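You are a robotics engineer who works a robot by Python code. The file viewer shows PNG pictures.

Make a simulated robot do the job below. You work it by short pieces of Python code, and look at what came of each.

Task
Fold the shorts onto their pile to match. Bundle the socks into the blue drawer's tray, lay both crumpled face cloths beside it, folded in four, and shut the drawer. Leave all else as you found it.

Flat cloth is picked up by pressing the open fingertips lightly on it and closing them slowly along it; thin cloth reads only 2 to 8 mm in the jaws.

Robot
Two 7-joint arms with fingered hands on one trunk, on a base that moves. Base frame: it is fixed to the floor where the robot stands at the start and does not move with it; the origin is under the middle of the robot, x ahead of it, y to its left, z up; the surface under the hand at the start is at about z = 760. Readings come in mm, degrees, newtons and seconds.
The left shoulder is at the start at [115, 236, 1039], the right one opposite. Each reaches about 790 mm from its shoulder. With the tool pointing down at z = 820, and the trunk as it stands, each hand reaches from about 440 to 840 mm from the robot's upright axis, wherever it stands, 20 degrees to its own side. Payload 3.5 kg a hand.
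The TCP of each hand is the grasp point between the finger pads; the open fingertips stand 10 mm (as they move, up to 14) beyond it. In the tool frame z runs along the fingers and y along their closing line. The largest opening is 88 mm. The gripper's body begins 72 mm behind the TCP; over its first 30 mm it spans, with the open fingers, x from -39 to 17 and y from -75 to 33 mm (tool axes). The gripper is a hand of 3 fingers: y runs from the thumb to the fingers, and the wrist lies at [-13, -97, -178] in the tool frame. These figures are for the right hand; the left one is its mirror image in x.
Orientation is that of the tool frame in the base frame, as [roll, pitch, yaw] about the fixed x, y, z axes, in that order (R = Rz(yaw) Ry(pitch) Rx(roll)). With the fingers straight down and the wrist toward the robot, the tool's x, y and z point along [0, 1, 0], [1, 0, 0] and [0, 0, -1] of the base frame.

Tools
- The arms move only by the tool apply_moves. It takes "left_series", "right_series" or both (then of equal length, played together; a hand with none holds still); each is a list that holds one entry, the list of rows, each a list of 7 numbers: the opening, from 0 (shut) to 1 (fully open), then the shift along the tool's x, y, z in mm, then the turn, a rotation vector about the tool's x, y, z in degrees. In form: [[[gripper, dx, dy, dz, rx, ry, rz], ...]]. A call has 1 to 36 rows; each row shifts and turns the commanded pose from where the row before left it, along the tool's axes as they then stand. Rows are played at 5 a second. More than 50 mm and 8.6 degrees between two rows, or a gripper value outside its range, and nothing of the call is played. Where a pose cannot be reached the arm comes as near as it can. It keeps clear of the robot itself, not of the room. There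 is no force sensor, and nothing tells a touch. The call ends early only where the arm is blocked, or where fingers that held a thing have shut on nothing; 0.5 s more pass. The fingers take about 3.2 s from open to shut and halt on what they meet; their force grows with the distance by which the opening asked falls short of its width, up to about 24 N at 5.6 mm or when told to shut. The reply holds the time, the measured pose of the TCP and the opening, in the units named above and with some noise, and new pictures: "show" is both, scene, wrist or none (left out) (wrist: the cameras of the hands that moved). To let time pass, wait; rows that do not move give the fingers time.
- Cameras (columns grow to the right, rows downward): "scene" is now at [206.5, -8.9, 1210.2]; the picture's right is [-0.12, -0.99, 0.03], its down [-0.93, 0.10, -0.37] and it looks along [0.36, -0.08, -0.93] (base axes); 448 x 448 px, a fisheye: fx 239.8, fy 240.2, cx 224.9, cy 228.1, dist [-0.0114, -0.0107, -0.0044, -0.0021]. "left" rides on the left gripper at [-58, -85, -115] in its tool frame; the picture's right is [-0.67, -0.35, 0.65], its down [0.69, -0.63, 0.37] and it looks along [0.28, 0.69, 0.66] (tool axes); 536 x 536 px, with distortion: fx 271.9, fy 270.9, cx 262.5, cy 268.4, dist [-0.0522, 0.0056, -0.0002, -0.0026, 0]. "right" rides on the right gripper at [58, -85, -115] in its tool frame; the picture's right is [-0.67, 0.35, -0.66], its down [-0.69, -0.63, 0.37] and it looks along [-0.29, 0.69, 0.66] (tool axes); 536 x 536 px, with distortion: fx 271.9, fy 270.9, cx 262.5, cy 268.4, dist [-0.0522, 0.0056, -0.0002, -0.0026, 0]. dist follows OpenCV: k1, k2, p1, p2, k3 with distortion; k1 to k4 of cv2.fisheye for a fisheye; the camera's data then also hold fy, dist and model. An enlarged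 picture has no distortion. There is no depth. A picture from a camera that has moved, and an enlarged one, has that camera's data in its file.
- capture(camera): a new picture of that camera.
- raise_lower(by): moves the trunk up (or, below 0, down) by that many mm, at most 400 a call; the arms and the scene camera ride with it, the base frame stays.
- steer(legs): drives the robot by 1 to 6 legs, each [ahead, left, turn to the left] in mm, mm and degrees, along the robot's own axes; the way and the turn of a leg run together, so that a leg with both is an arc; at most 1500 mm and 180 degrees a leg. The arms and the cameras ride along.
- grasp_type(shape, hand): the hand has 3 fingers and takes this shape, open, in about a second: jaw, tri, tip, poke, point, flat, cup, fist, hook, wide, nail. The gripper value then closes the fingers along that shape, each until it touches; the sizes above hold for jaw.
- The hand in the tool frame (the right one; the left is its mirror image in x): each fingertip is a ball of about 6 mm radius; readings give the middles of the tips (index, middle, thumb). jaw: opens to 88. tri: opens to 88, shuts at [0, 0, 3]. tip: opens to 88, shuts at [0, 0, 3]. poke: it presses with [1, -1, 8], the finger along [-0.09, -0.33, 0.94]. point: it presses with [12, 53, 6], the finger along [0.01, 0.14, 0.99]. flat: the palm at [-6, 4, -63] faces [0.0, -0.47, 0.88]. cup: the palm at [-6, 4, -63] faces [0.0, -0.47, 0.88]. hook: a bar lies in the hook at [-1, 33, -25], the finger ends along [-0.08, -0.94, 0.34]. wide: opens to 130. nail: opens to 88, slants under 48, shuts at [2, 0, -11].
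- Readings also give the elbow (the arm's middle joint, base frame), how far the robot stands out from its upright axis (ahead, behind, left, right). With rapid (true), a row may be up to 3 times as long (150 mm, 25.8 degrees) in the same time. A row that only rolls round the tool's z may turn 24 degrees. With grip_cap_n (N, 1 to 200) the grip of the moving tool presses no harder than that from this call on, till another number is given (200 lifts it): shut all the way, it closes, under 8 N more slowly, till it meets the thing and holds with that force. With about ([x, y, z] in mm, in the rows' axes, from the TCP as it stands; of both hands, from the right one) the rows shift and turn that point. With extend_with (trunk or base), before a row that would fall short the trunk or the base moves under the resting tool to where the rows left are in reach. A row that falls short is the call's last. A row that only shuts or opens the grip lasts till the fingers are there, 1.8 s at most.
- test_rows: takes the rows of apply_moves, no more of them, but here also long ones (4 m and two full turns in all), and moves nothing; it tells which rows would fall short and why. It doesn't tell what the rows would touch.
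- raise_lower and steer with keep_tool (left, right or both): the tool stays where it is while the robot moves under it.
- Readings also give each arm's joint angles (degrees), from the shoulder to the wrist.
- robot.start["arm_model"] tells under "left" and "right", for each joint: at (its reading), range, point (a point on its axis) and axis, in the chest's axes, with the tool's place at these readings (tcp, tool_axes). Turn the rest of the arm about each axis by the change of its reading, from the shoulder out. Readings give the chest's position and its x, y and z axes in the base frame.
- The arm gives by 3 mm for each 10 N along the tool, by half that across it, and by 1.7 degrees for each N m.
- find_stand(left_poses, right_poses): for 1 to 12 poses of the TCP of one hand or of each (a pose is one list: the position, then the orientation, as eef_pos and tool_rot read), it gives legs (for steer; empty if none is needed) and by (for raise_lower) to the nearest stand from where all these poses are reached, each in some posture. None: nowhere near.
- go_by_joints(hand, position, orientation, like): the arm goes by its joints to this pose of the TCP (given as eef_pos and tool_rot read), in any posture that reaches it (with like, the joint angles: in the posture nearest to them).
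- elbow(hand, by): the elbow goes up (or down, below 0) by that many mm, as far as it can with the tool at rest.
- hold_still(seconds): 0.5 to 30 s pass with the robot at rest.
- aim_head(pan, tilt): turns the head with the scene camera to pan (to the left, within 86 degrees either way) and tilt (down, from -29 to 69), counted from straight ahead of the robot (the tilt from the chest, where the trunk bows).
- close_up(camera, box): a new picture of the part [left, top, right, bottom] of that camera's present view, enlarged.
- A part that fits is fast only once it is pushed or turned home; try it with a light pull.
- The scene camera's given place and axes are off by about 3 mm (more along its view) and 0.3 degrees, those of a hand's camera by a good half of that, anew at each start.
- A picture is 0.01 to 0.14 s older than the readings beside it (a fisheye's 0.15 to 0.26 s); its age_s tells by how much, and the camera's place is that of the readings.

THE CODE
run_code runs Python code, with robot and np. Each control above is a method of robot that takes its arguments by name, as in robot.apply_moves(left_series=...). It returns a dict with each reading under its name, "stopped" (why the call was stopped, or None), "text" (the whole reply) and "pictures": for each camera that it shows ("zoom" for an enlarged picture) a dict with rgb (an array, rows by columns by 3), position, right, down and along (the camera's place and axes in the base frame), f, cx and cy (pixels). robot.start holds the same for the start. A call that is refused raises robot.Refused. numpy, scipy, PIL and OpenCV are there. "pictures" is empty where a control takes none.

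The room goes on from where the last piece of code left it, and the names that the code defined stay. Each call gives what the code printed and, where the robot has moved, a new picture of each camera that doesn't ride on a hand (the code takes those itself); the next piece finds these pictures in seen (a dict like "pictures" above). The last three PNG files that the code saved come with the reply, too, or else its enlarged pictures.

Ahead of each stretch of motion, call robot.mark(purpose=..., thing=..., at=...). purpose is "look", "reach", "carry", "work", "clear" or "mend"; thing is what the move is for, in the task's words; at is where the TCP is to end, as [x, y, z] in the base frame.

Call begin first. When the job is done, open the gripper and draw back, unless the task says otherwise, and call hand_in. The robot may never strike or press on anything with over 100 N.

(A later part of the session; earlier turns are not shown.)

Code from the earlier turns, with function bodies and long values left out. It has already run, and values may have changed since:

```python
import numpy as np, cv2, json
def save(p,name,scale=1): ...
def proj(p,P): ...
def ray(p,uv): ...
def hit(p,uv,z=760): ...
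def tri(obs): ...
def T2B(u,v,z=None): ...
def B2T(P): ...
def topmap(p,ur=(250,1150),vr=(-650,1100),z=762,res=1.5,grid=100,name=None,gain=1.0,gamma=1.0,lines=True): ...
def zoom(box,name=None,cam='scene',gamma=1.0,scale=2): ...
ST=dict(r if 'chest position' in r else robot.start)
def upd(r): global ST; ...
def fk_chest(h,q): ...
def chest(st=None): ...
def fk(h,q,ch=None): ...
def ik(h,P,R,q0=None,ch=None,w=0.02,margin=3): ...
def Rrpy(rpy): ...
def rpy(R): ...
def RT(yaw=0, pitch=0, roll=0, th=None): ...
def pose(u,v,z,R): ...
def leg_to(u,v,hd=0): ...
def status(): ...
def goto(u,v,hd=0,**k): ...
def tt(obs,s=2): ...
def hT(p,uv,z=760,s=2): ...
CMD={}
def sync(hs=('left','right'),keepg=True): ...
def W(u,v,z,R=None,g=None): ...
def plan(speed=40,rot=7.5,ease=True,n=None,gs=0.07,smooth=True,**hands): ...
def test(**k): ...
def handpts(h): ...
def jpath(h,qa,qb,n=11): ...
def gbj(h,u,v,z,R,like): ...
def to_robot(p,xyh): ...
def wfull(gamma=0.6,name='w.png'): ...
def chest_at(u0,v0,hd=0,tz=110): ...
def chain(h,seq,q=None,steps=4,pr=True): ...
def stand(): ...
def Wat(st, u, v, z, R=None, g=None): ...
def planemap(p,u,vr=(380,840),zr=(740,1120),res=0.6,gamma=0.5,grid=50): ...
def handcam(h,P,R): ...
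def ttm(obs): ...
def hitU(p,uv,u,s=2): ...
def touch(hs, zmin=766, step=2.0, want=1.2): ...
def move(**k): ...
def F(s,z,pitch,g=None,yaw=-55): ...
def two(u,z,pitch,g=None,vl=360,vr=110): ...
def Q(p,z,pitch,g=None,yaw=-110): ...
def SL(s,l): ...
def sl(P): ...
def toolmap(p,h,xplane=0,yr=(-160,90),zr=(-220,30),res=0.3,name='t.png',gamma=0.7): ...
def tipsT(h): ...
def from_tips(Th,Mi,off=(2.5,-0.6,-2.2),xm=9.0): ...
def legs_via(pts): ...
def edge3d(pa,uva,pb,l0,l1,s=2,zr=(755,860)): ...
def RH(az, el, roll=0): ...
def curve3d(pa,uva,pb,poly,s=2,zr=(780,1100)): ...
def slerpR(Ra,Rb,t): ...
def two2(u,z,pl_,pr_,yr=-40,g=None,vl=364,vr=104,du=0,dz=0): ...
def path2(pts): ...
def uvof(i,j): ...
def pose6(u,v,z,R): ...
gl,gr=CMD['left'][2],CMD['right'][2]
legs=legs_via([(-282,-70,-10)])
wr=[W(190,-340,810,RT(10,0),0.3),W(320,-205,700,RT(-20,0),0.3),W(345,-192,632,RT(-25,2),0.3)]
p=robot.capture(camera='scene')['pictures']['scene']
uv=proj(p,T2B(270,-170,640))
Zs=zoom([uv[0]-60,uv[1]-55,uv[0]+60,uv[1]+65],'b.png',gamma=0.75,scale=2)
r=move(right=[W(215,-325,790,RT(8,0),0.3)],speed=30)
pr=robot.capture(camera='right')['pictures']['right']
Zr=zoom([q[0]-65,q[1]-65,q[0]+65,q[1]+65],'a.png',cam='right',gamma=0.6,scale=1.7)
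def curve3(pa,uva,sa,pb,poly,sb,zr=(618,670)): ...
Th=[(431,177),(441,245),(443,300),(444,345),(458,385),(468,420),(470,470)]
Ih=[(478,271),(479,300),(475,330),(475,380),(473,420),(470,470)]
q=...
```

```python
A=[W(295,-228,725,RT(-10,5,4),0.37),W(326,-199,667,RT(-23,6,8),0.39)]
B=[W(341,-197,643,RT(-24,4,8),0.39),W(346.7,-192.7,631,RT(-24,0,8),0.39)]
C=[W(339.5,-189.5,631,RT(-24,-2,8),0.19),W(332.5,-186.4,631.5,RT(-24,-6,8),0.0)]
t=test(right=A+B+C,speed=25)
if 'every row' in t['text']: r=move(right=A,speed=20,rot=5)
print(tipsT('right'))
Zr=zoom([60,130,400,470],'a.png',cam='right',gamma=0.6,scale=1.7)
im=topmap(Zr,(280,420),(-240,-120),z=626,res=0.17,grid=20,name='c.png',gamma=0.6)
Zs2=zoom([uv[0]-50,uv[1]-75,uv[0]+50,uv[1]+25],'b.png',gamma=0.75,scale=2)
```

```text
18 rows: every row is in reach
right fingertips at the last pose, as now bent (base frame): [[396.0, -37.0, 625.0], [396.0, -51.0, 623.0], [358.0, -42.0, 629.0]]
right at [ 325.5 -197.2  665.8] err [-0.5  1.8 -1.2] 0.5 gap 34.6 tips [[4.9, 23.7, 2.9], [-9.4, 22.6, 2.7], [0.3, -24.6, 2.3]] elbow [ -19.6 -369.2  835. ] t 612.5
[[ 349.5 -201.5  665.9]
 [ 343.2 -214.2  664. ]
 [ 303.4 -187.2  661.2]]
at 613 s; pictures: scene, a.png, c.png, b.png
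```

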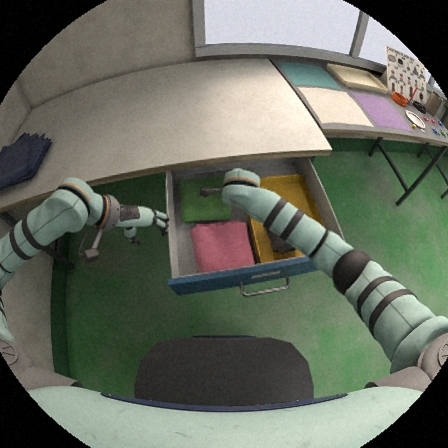

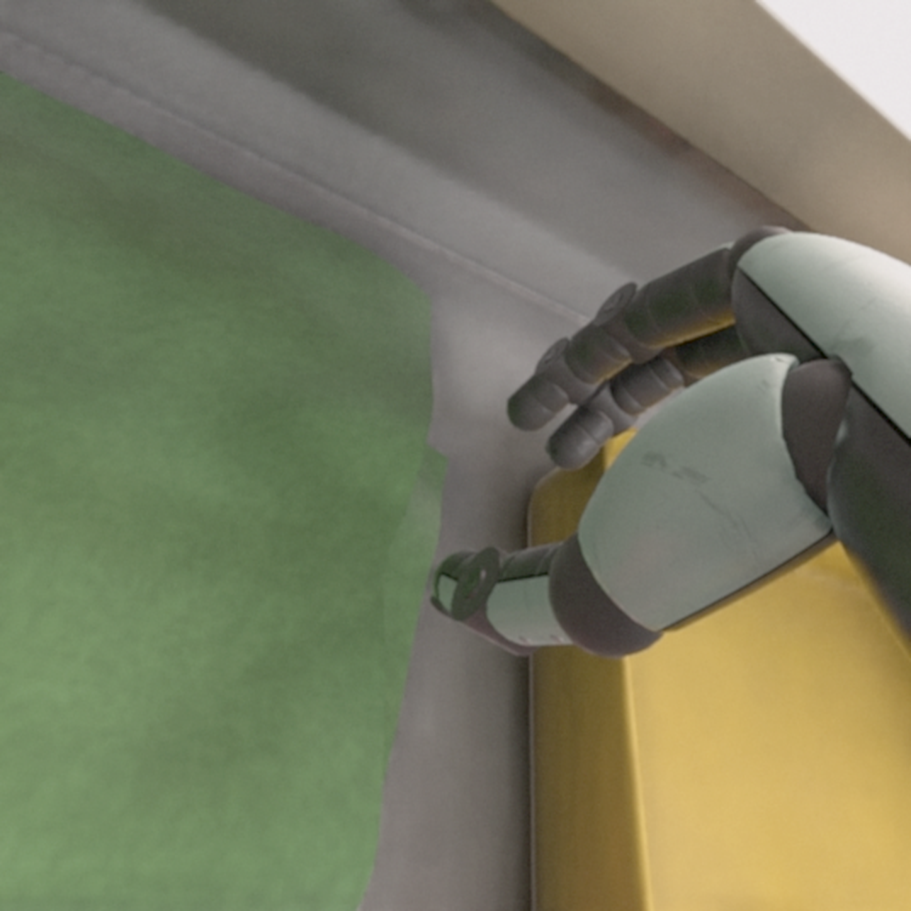

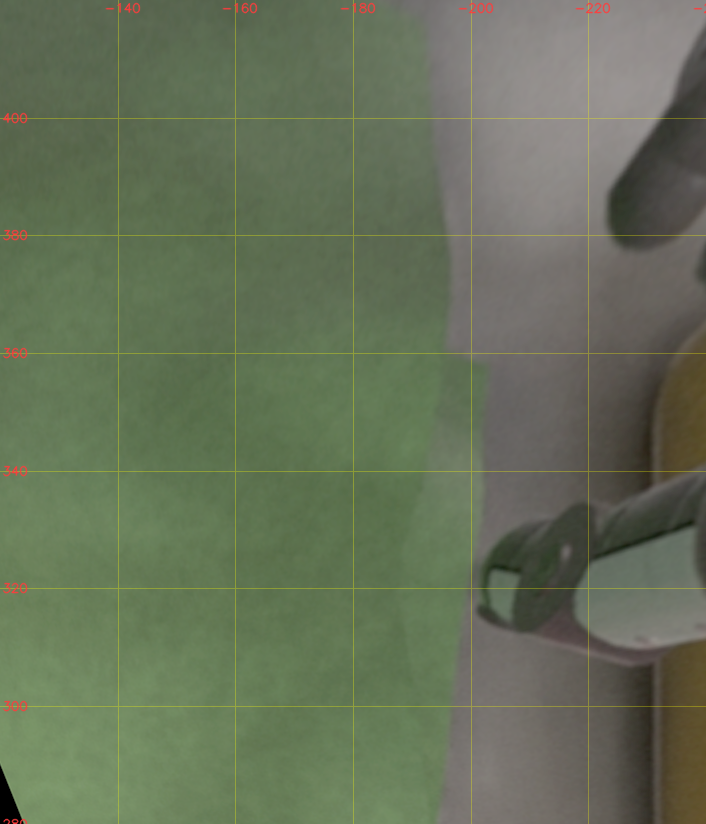

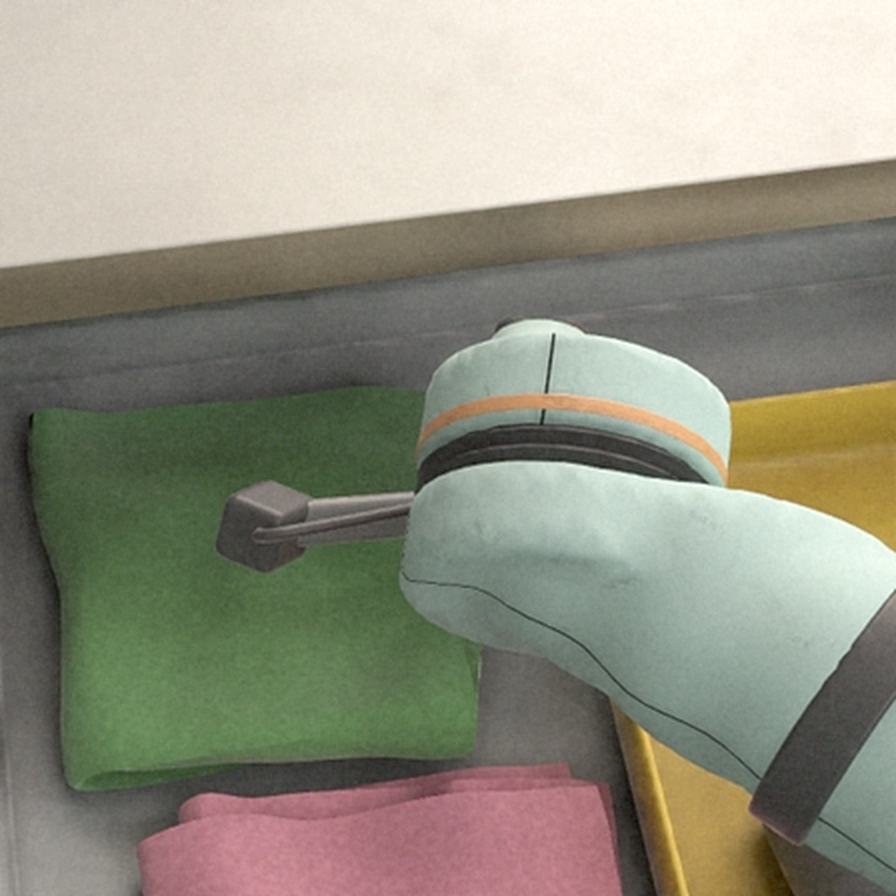

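```python
print('table lower edge',[hT(Zr,q,733,1.7) for q in [(500,5),(650,115),(780,210)]],'upper',[hT(Zr,q,762,1.7) for q in [(760,3),(900,120)]])
o=np.array([0.5,-1.8,0])
B=[W(*(np.array([342,-200,644])+o),RT(-21,5,6),0.385),W(*(np.array([347.7,-195.8,631.8])+o),RT(-21,0,4),0.385)]
r=move(right=B,speed=8,rot=4,extra=1)
print(tipsT('right'))
Zr=zoom([130,220,350,440],'a.png',cam='right',gamma=0.55,scale=1.7)
```

```text
table lower edge [array([ 378.2, -150.3,  733. ]), array([ 377.1, -185.9,  733. ]), array([ 376.2, -225.3,  733. ])] upper [array([ 364.9, -180.5,  762. ]), array([ 373. , -224.3,  762. ])]
right at [ 347.7 -195.3  631.6] err [-0.5  2.3 -0.2] 0.5 gap 35.0 tips [[4.9, 23.7, 2.9], [-9.4, 22.6, 2.7], [-1.3, -24.1, 2.5]] elbow [   8.  -339.6  858. ] t 614.7
[[ 371.6 -198.9  628.9]
 [ 365.6 -211.9  628.1]
 [ 324.7 -187.8  629.1]]
at 615 s; pictures: scene, a.png
```

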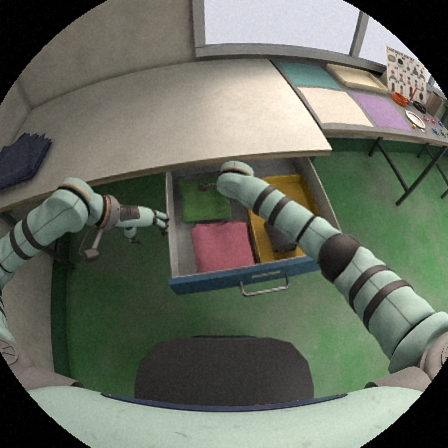

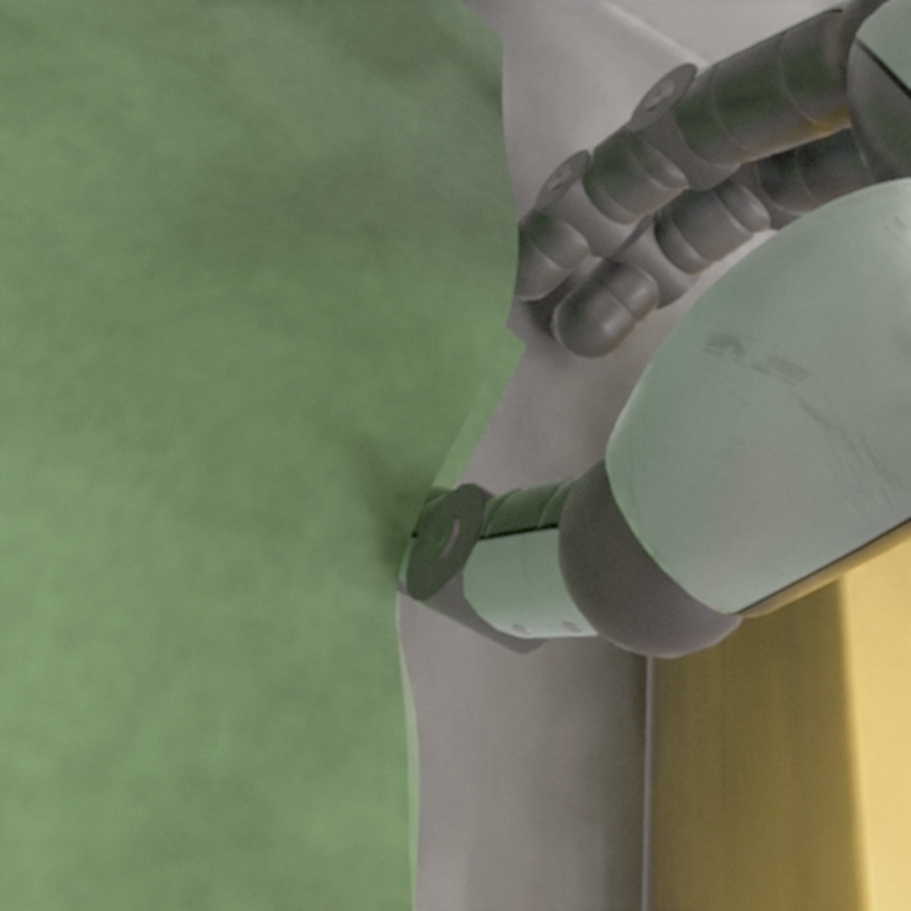

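```python
for z in (624,634):
    print(z,[hT(Zr,q,z,1.7)[:2] for q in [(524,343),(508,325),(490,420),(455,485),(400,600),(412,700),(417,850)]])
print('T hem',[hT(Zr,q,642,1.7)[:2] for q in [(517,260),(500,350),(470,415),(432,490),(400,660)]])
print(B2T(Zr['position']))
im=topmap(Zr,(280,400),(-240,-140),z=626,res=0.14,grid=10,name='c.png',gamma=0.55)
pl=robot.capture(camera='left')['pictures']['left']; q=proj(pl,T2B(340,-190,630)); print(q)
```

```text
624 [array([ 363.3, -205.2]), array([ 365.2, -201.9]), array([ 349. , -200.5]), array([ 337.9, -196. ]), array([ 321., -190.]), array([ 309.8, -193.7]), array([ 294.1, -197.1])]
634 [array([ 357.3, -198.5]), array([ 359. , -195.4]), array([ 344.1, -194.2]), array([ 333.8, -190. ]), array([ 318.3, -184.5]), array([ 308. , -187.9]), array([ 293.5, -191. ])]
T hem [array([ 364.4, -190.6]), array([ 350.1, -189.5]), array([ 339.9, -186.1]), array([ 329.2, -182.2]), array([ 310.1, -181.2])]
[ 286.2 -119.4  752.1]
[223.9 271.9]
at 615 s; pictures: c.png
```

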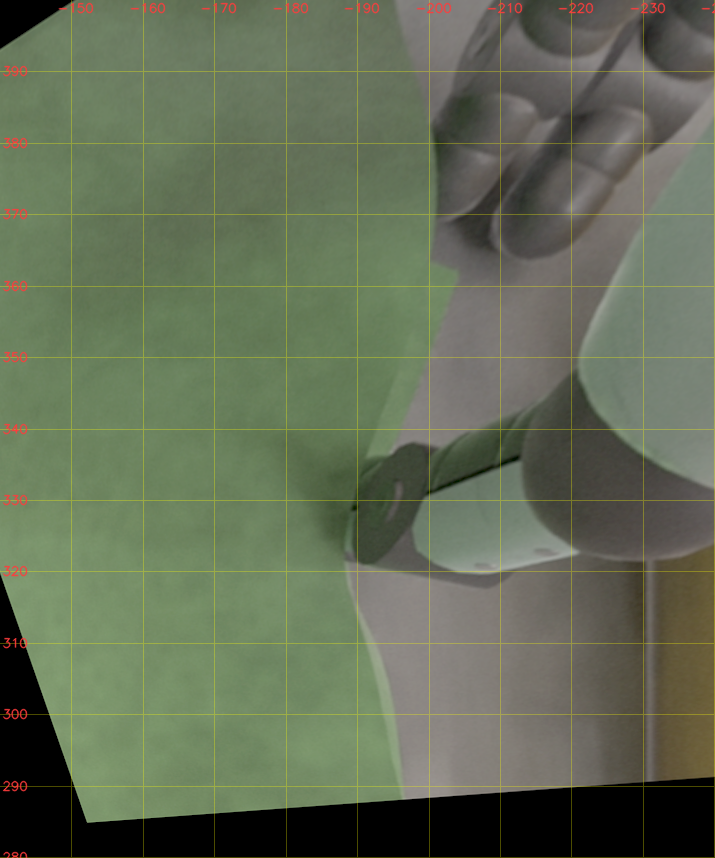

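```python
C=[W(*(np.array([347,-195.3,630.8])+o),RT(-22,0,4),0.37),W(*(np.array([340.3,-191.5,630.8])+o),RT(-25,-2,4),0.19),W(*(np.array([333,-188,631.3])+o),RT(-28,-6,4),0.0)]
r=move(right=C,speed=5,rot=3,gs=0.045,extra=2,ease=False,cap=14)
print(tipsT('right'))
Zr=zoom([130,220,350,440],'a.png',cam='right',gamma=0.55,scale=1.7)
```

```text
right at [ 332.8 -188.3  630.4] err [-0.7  1.5 -0.9] 0.4 gap 5.9 tips [[6.6, 8.0, 3.2], [-8.9, 7.5, 2.1], [1.8, -4.9, 1.4]] elbow [  10.3 -326.5  859. ] t 617.4
[[ 342.8 -185.9  626.8]
 [ 335.1 -199.4  626.9]
 [ 329.3 -184.3  629.7]]
at 617 s; pictures: scene, a.png
```

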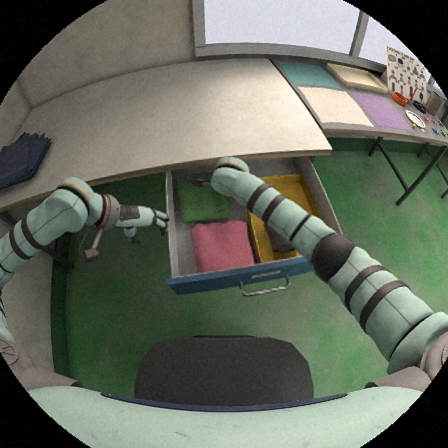

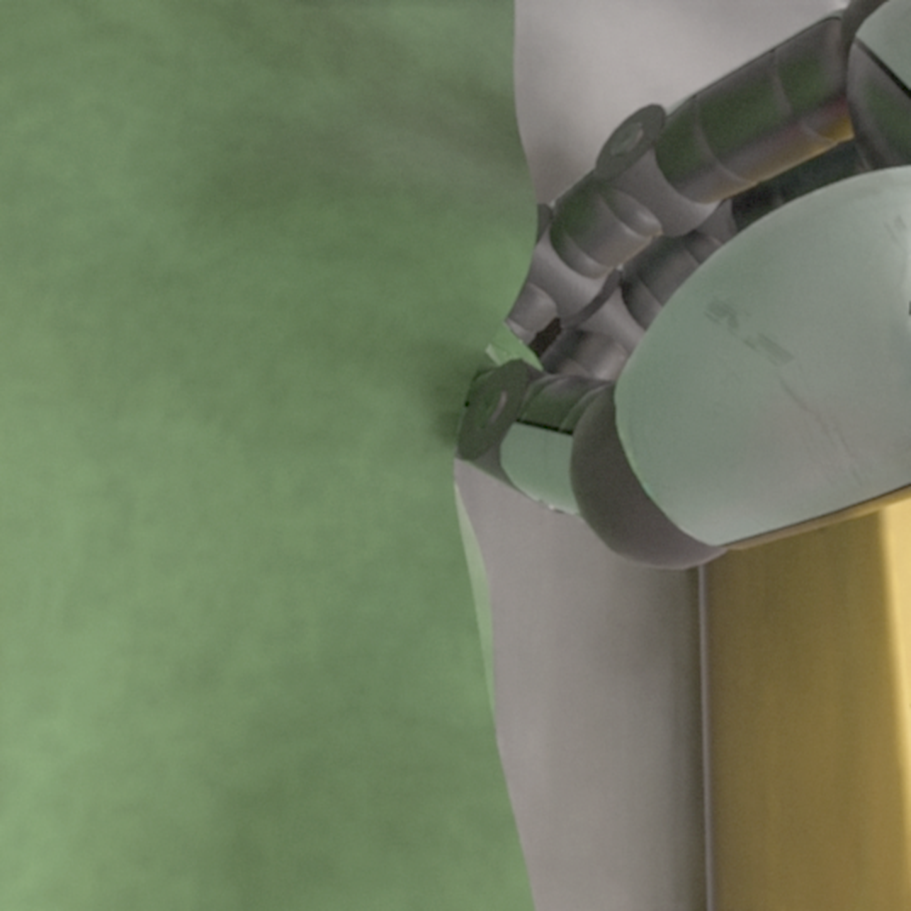

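```python
r=move(right=[W(328,-187,645,RT(-27,-2,4),0.0),W(315,-180,690,RT(-22,4,4),0.0)],speed=10,rot=4)
print(tipsT('right'))
Zr=zoom([60,170,380,490],'a.png',cam='right',gamma=0.6,scale=1.7)
Zs2=zoom([uv[0]-50,uv[1]-65,uv[0]+50,uv[1]+35],'b.png',gamma=0.75,scale=2)
```

```text
right at [ 314.7 -178.5  688.6] err [-0.3  1.5 -1.4] 0.5 gap 5.0 tips [[4.4, 8.8, 3.4], [-8.8, 6.3, 2.5], [0.6, -4.7, 1.1]] elbow [ -10.3 -354.7  840. ] t 619.7
[[ 324.8 -177.6  686.1]
 [ 317.5 -188.9  685.9]
 [ 310.7 -176.1  687.3]]
at 620 s; pictures: scene, a.png, b.png
```

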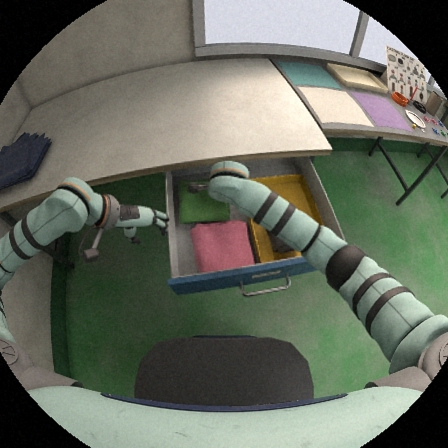

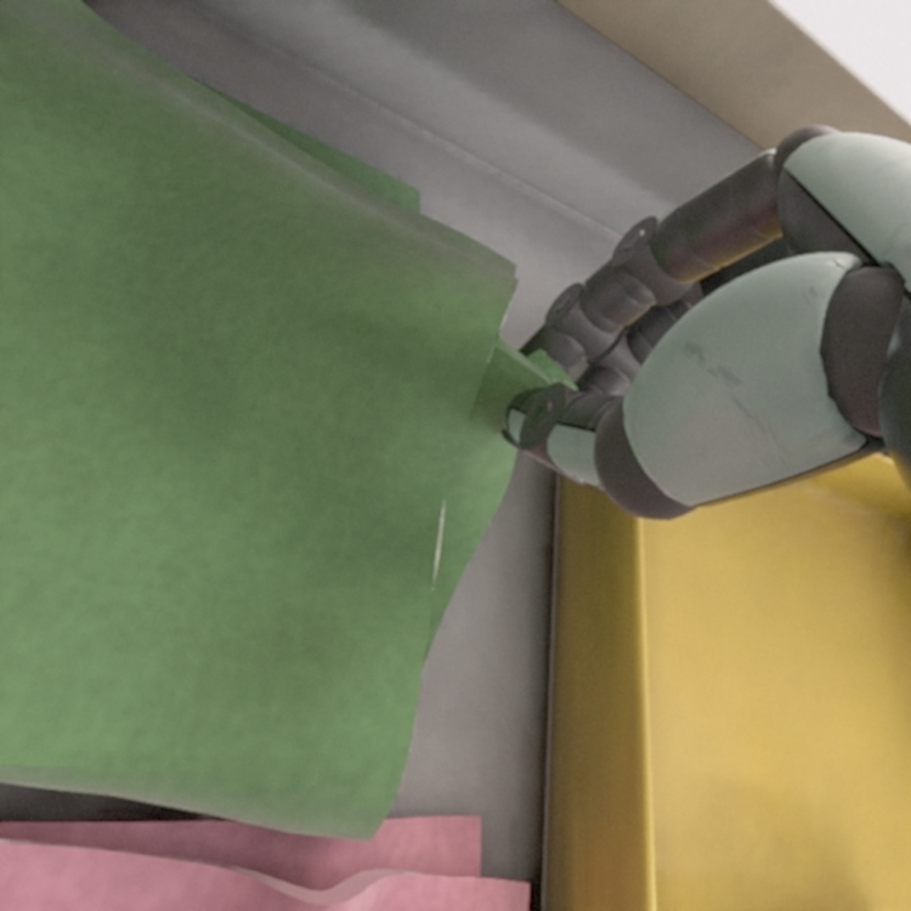

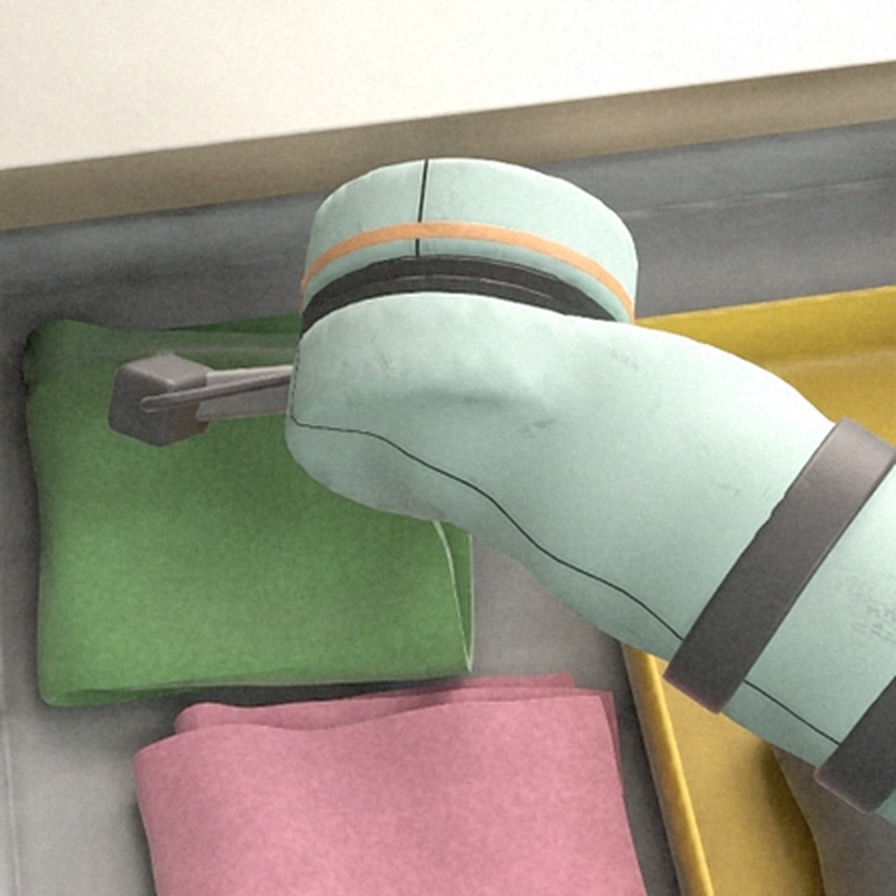

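```python
wr=[W(312,-160,780,RT(-16,8,2),0.0),W(305,-135,900,RT(-10,14,0),0.0),W(300,-130,1010,RT(-8,20,0),0.0),W(295,-170,1110,RT(-8,26,0),0.0),W(260,-330,1135,RT(-10,28,0),0.0)]
t=test(right=wr,speed=24)
if 'every row' in t['text']: r=move(right=wr,speed=24,rot=5,extra=2)
ps=wfull(0.7)
Zs2=zoom([uv[0]-65,uv[1]-55,uv[0]+55,uv[1]+65],'b.png',gamma=0.75,scale=2)
```

```text
27 rows: every row is in reach
right fingertips at the last pose, as now bent (base frame): [[377.0, -196.0, 1135.0], [377.0, -210.0, 1135.0], [366.0, -202.0, 1131.0]]
right at [ 261.7 -330.  1133.6] err [ 1.7  0.  -1.4] 0.4 gap 4.0 tips [[6.6, 9.5, 4.4], [-8.9, 4.0, 0.8], [2.1, -3.6, 0.7]] elbow [  34.  -489.4 1029. ] t 625.7
at 627 s; pictures: scene, w.png, b.png
```

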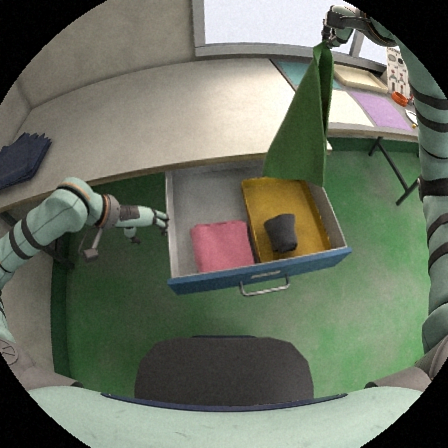

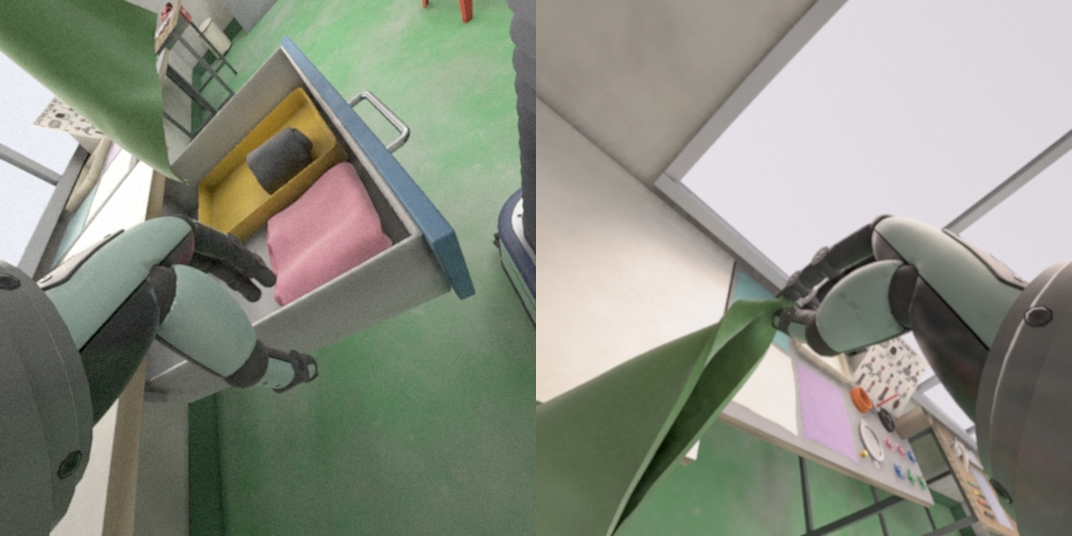

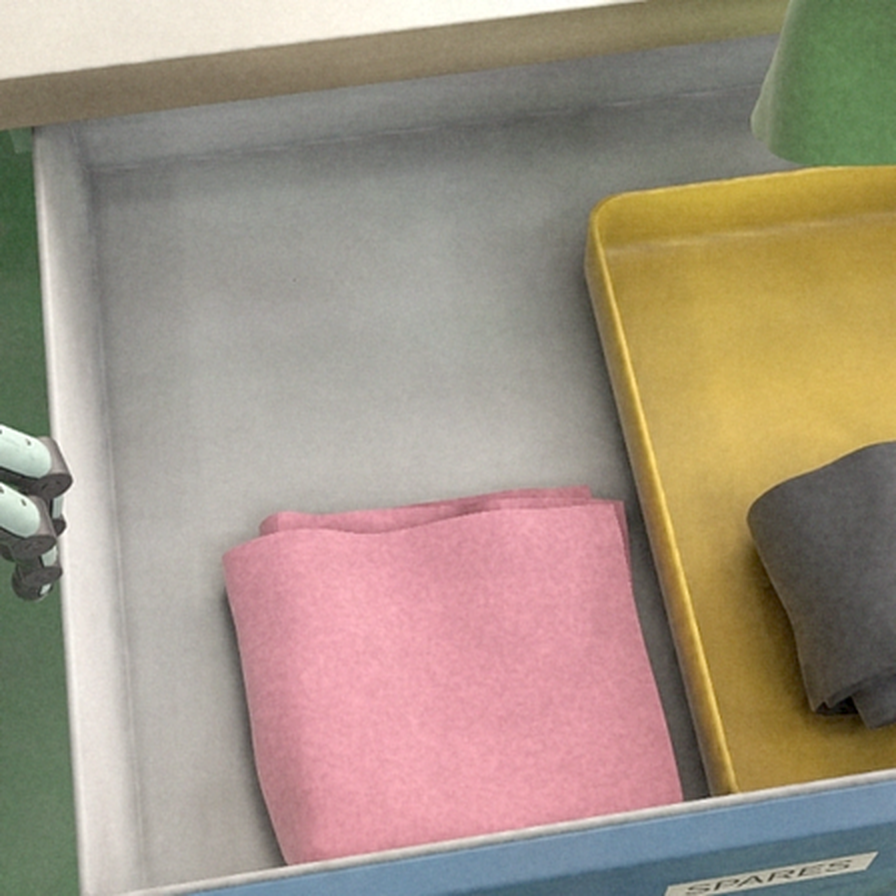

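```python
A=[W(158,-100,775,RT(-86,0),0.6),W(158,-139,720,RT(-90,0),0.62),W(158,-141,660,RT(-90,0.5),0.62),W(158,-141,640,RT(-90,0.7),0.62)]
B=[W(200,-129,640,RT(-90,0.7,2),0.62),W(328,-126,640,RT(-90,0.7,10),0.62)]
t=test(left=A+B,speed=25)
robot.mark(purpose='mend',thing='pink face cloth',at=list(T2B(328,-126,640)))
if 'every row' in t['text']:
    r=move(left=A[:3],speed=24,rot=5)
    r=move(left=A[3:],speed=7,extra=1)
print(tipsT('left'))
Zl=zoom([130,130,500,500],'a.png',cam='left',gamma=0.7,scale=1.6)
```

```text
20 rows: every row is in reach
left fingertips at the last pose, as now bent (base frame): [[359.0, -18.0, 635.0], [371.0, -13.0, 638.0], [340.0, 40.0, 636.0]]
left at [ 158.1 -141.2  658.2] err [ 0.1 -0.2 -1.8] 0.3 gap 53.5 tips [[-5.0, 32.8, 3.7], [10.1, 32.8, 3.3], [-0.4, -32.6, 2.4]] elbow [ 60.6 224.  844. ] t 632.4
left at [ 157.8 -141.7  641.9] err [-0.2 -0.7  1.9] 0.2 gap 53.5 tips [[-5.0, 32.8, 3.7], [9.1, 32.2, 3.3], [-0.4, -32.6, 2.4]] elbow [ 54.9 221.  838. ] t 634.2
[[ 152.7 -174.6  638.6]
 [ 166.8 -174.   638.9]
 [ 157.5 -109.2  639.2]]
at 634 s; pictures: scene, a.png
```

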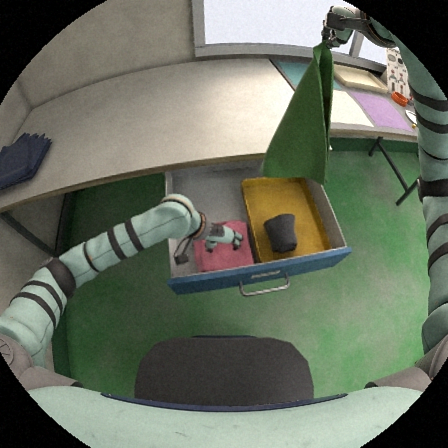

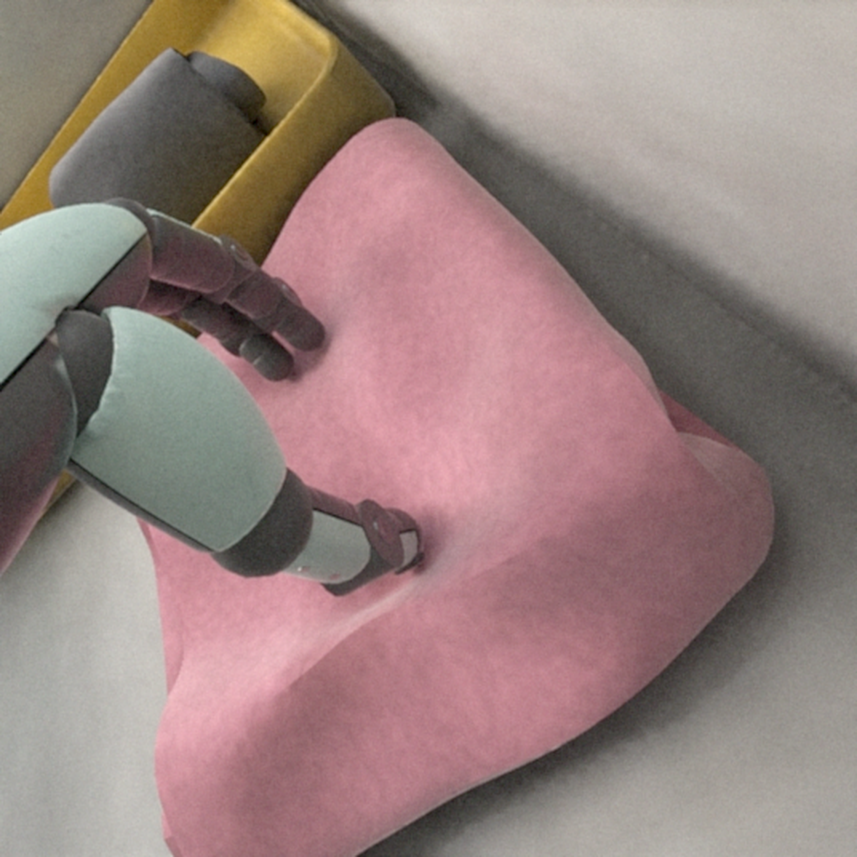

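```python
r=move(left=[W(180,-133,641.4,RT(-90,0.7,1),0.62),W(235,-127,641.4,RT(-90,0.7,4),0.62)],speed=11,rot=4)
print(tipsT('left'))
ps=wfull(0.7)
Zs2=zoom([uv[0]-65,uv[1]-55,uv[0]+35,uv[1]+45],'b.png',gamma=0.8,scale=2)
```

```text
left at [ 234.3 -127.2  642.6] err [-0.7 -0.2  1.2] 0.3 gap 56.1 tips [[-5.3, 33.4, 3.8], [10.3, 33.2, 3.5], [1.2, -35.3, 2.9]] elbow [ 75.7 211.1 855. ] t 636.7
[[ 229.2 -160.7  638.8]
 [ 244.7 -160.5  640.1]
 [ 235.8  -92.   639.4]]
at 637 s; pictures: scene, w.png, b.png
```

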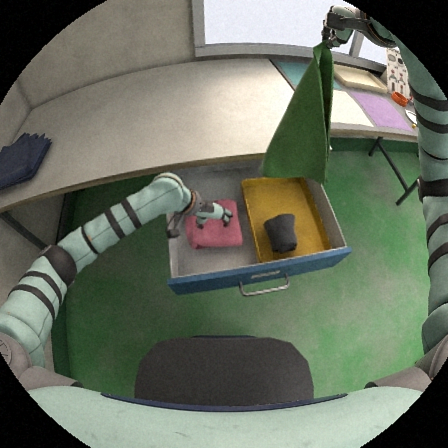

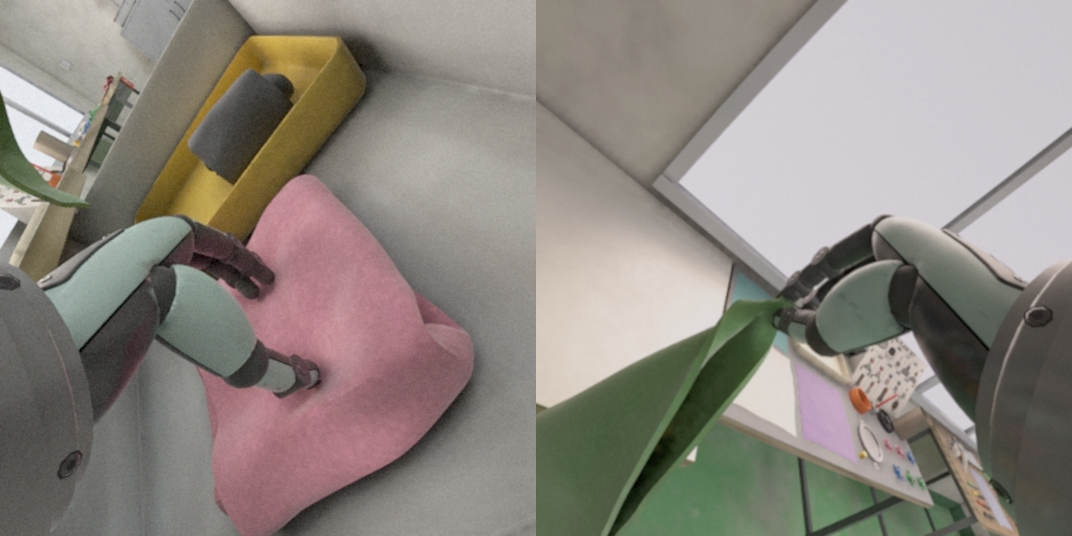

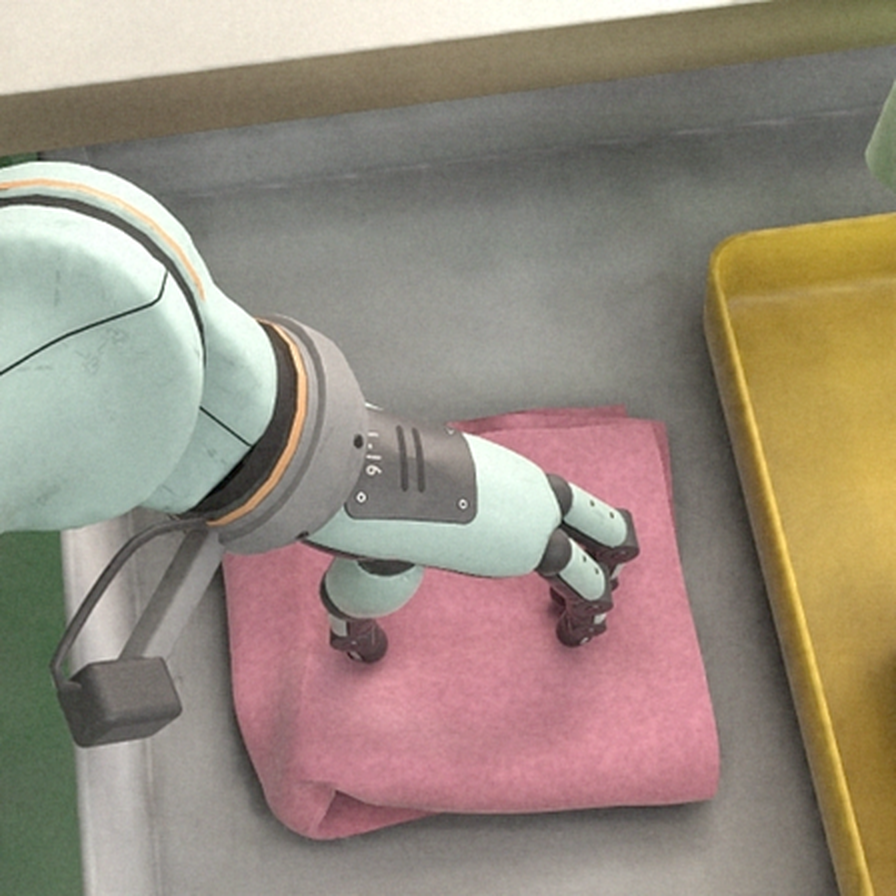

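```python
im=topmap(ps['left'],(40,460),(-240,0),z=626,res=0.5,grid=50,name='a.png',gamma=0.7)
print('pink near edge',[hT(ps['left'],q,630,1).round(0) for q in [(312,177),(400,272),(465,330)]],'front wall foot',hT(ps['left'],(450,84),622,1))
print('pink far',hT(Zs2,(625,407),625,2),'back wall foot',hT(Zs2,(600,139),622,2),'table edge',hT(Zs2,(500,88),733,2))
r=move(left=[W(326,-124,641.4,RT(-90,0.7,10),0.62)],speed=11,rot=4)
if not r['stopped']:
    robot.mark(purpose='clear',thing='pink face cloth',at=list(T2B(230,-60,850)))
    r=move(left=[W(322,-124,672,RT(-90,0,9),0.62),W(285,-112,740,RT(-85,0,4),0.6),W(230,-60,850,RT(-60,0,0),0.5)],speed=22,rot=6)
ps=wfull(0.7)
Zs2=zoom([uv[0]-65,uv[1]-55,uv[0]+55,uv[1]+65],'b.png',gamma=0.8,scale=2)
im=topmap(Zs2,(40,460),(-260,0),z=628,res=0.5,grid=50,name='c.png',gamma=0.8)
```

```text
pink near edge [array([ 165., -204.,  630.]), array([ 172., -105.,  630.]), array([171., -69., 630.])] front wall foot [  77.1 -172.1  622. ]
pink far [ 318.9 -192.4  625. ] back wall foot [ 445.7 -205.5  622. ] table edge [ 376.2 -158.9  733. ]
left at [ 325.9 -124.6  642.4] err [-0.1 -0.6  1. ] 0.4 gap 37.0 tips [[-4.3, 21.3, 3.2], [8.9, 25.4, 3.2], [0.0, -24.9, 2.3]] elbow [ 99.1 168.8 873. ] t 639.3
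left at [230.7 -59.8 848.6] err [ 0.7  0.2 -1.4] 0.2 gap 43.9 tips [[-5.5, 26.9, 2.7], [8.8, 27.8, 1.9], [-0.9, -27.9, 3.3]] elbow [105.5 297.4 966. ] t 642.6
at 643 s; pictures: scene, w.png, b.png, c.png
```

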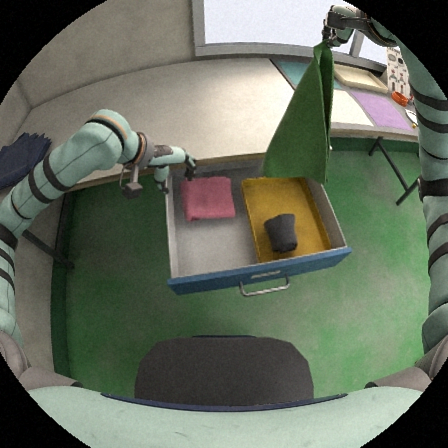

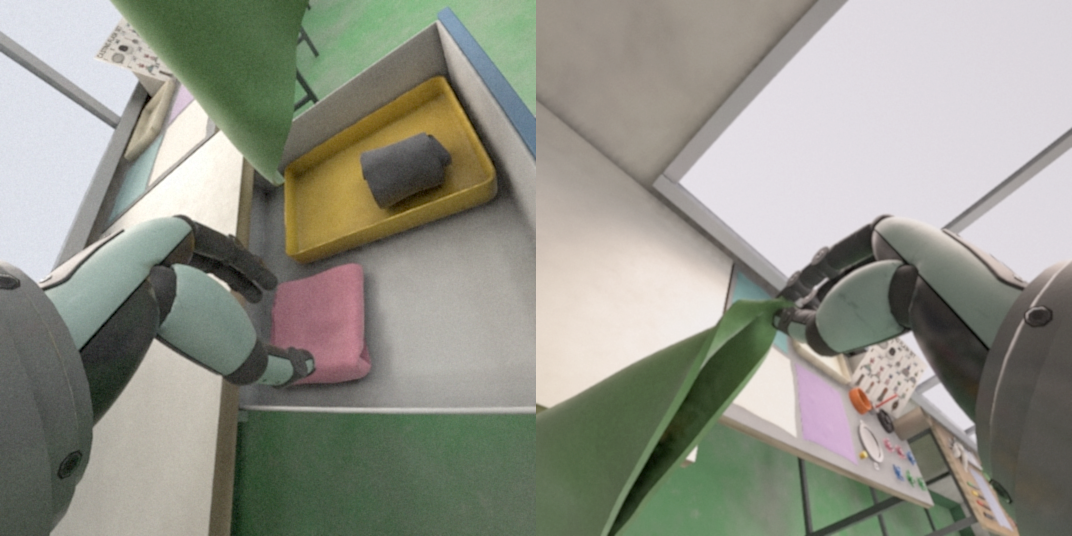

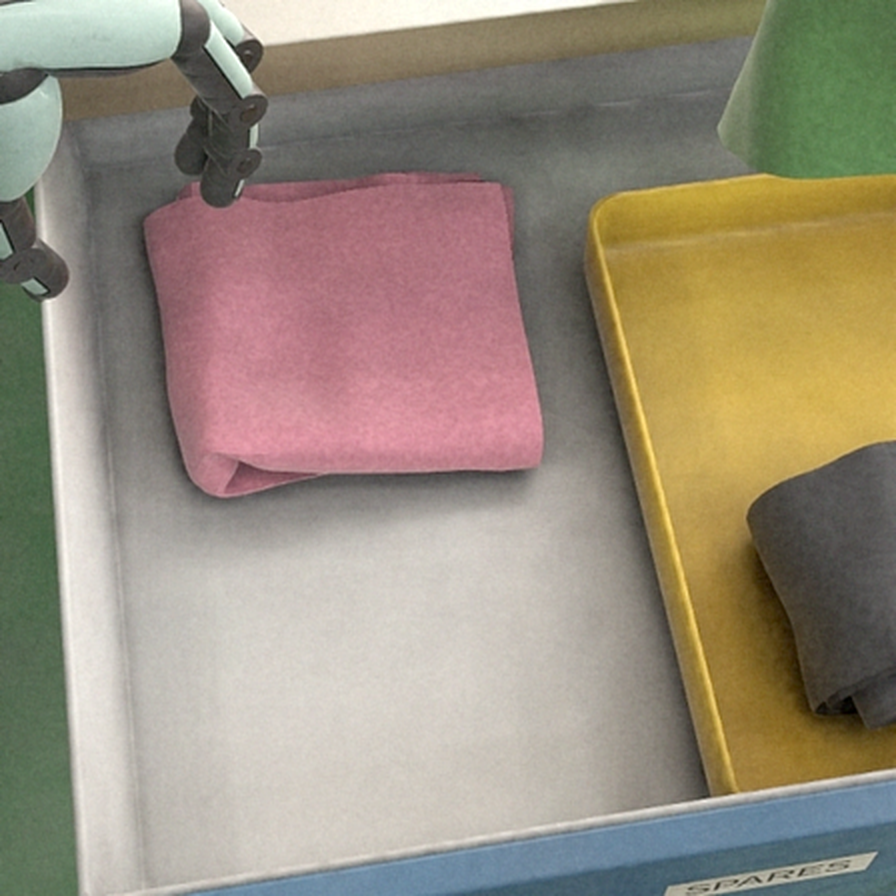

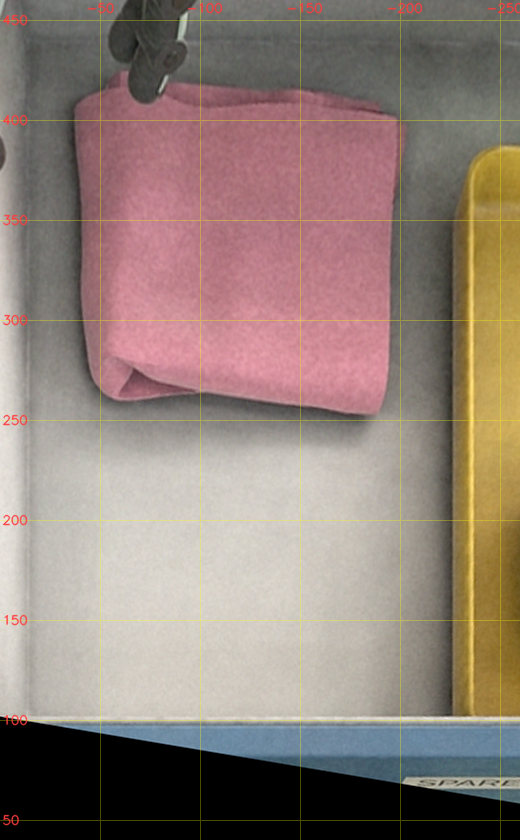

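```python
robot.mark(purpose='mend',thing='green face cloth',at=list(T2B(686,84,1230)))
gl=CMD['left'][2]
r=upd(robot.raise_lower(by=105)); print(r['stopped']); sync(('left','right')); CMD['left'][2],CMD['right'][2]=gl,0.0
status()
if not r['stopped'] and B2T(ST['right_eef_pos'])[2]>1200:
    legs=legs_via([(-235,190,-4),(-120,264,0),(110,250,0)]); print(legs)
    r=upd(robot.steer(legs=legs)); print(r['stopped']); sync(('left','right')); CMD['left'][2],CMD['right'][2]=gl,0.0
    status()
ps=wfull(0.7)
```

```text
None
t 644.4 stop None base uv [-279.6  -71.6] hd -9.5 chest z 1172.2 [-248.0, 206.0]
  left [231.9 -60.3 952.4] [-179.9, -0.1, 52.6] gap 43.9 q [66.1, 54.8, -56.1, 107.7, 88.6, -68.8, 33.7]
  right [ 263.7 -330.4 1237.1] [152.3, 0.2, 102.9] gap 4.0 q [82.7, 55.0, -34.4, 109.4, 77.4, -111.6, 91.7]
[[13.526567825693284, 265.0799013711629, 5.5], [112.37020090808831, 77.98419925242993, 4.0], [230.00000000000006, -14.000000000000028, 0.0]]
None
t 649.2 stop None base uv [107.6 255.1] hd 0.1 chest z 1172.1 [-248.0, 206.0]
  left [616.4 350.1 952.6] [-179.9, 0.2, 62.3] gap 43.9 q [66.1, 54.9, -56.0, 107.7, 89.0, -68.8, 33.6]
  right [ 692.9   88.9 1237.5] [152.4, 0.1, 112.6] gap 4.0 q [82.8, 55.0, -34.3, 109.5, 77.5, -111.7, 91.8]
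at 650 s; pictures: scene, w.png
```

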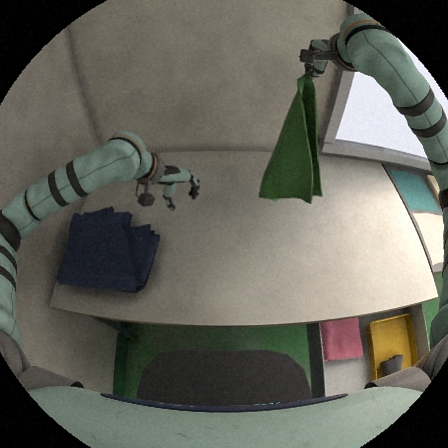

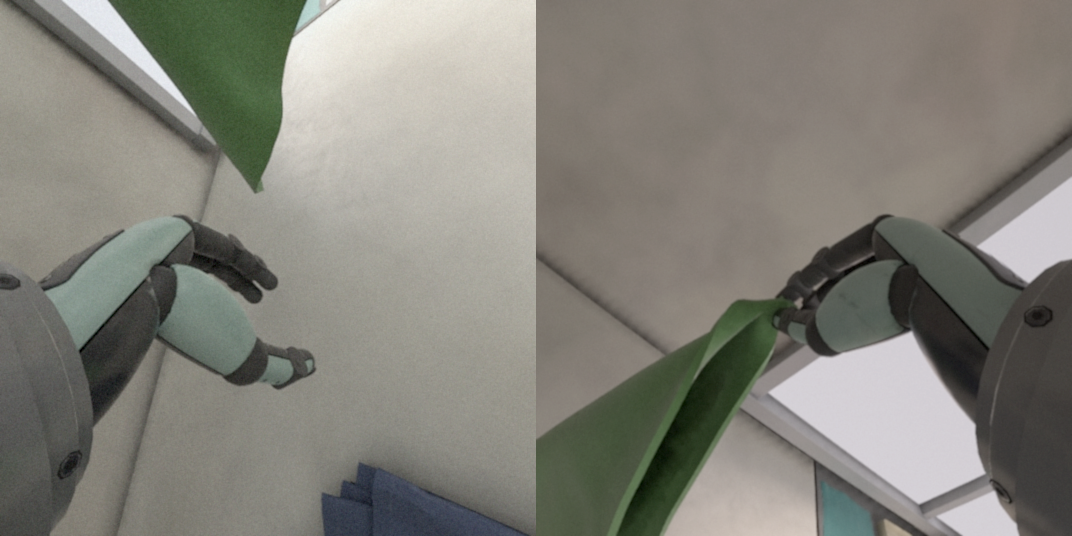

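```python
Zd=zoom([225,65,365,205],'b.png',gamma=0.6,scale=2)
Zl=zoom([100,0,330,230],'a.png',cam='left',gamma=0.6,scale=1.7)
Zr=zoom([0,270,266,536],'c.png',cam='right',gamma=0.6,scale=1.7)
print(B2T(Zd['position']),B2T(Zl['position']),B2T(Zr['position']))
```

```text
[ 241.2  254.  1369.3] [ 517.3  379.7 1071.1] [ 562.   147.6 1301.5]
at 654 s; pictures: b.png, a.png, c.png
```

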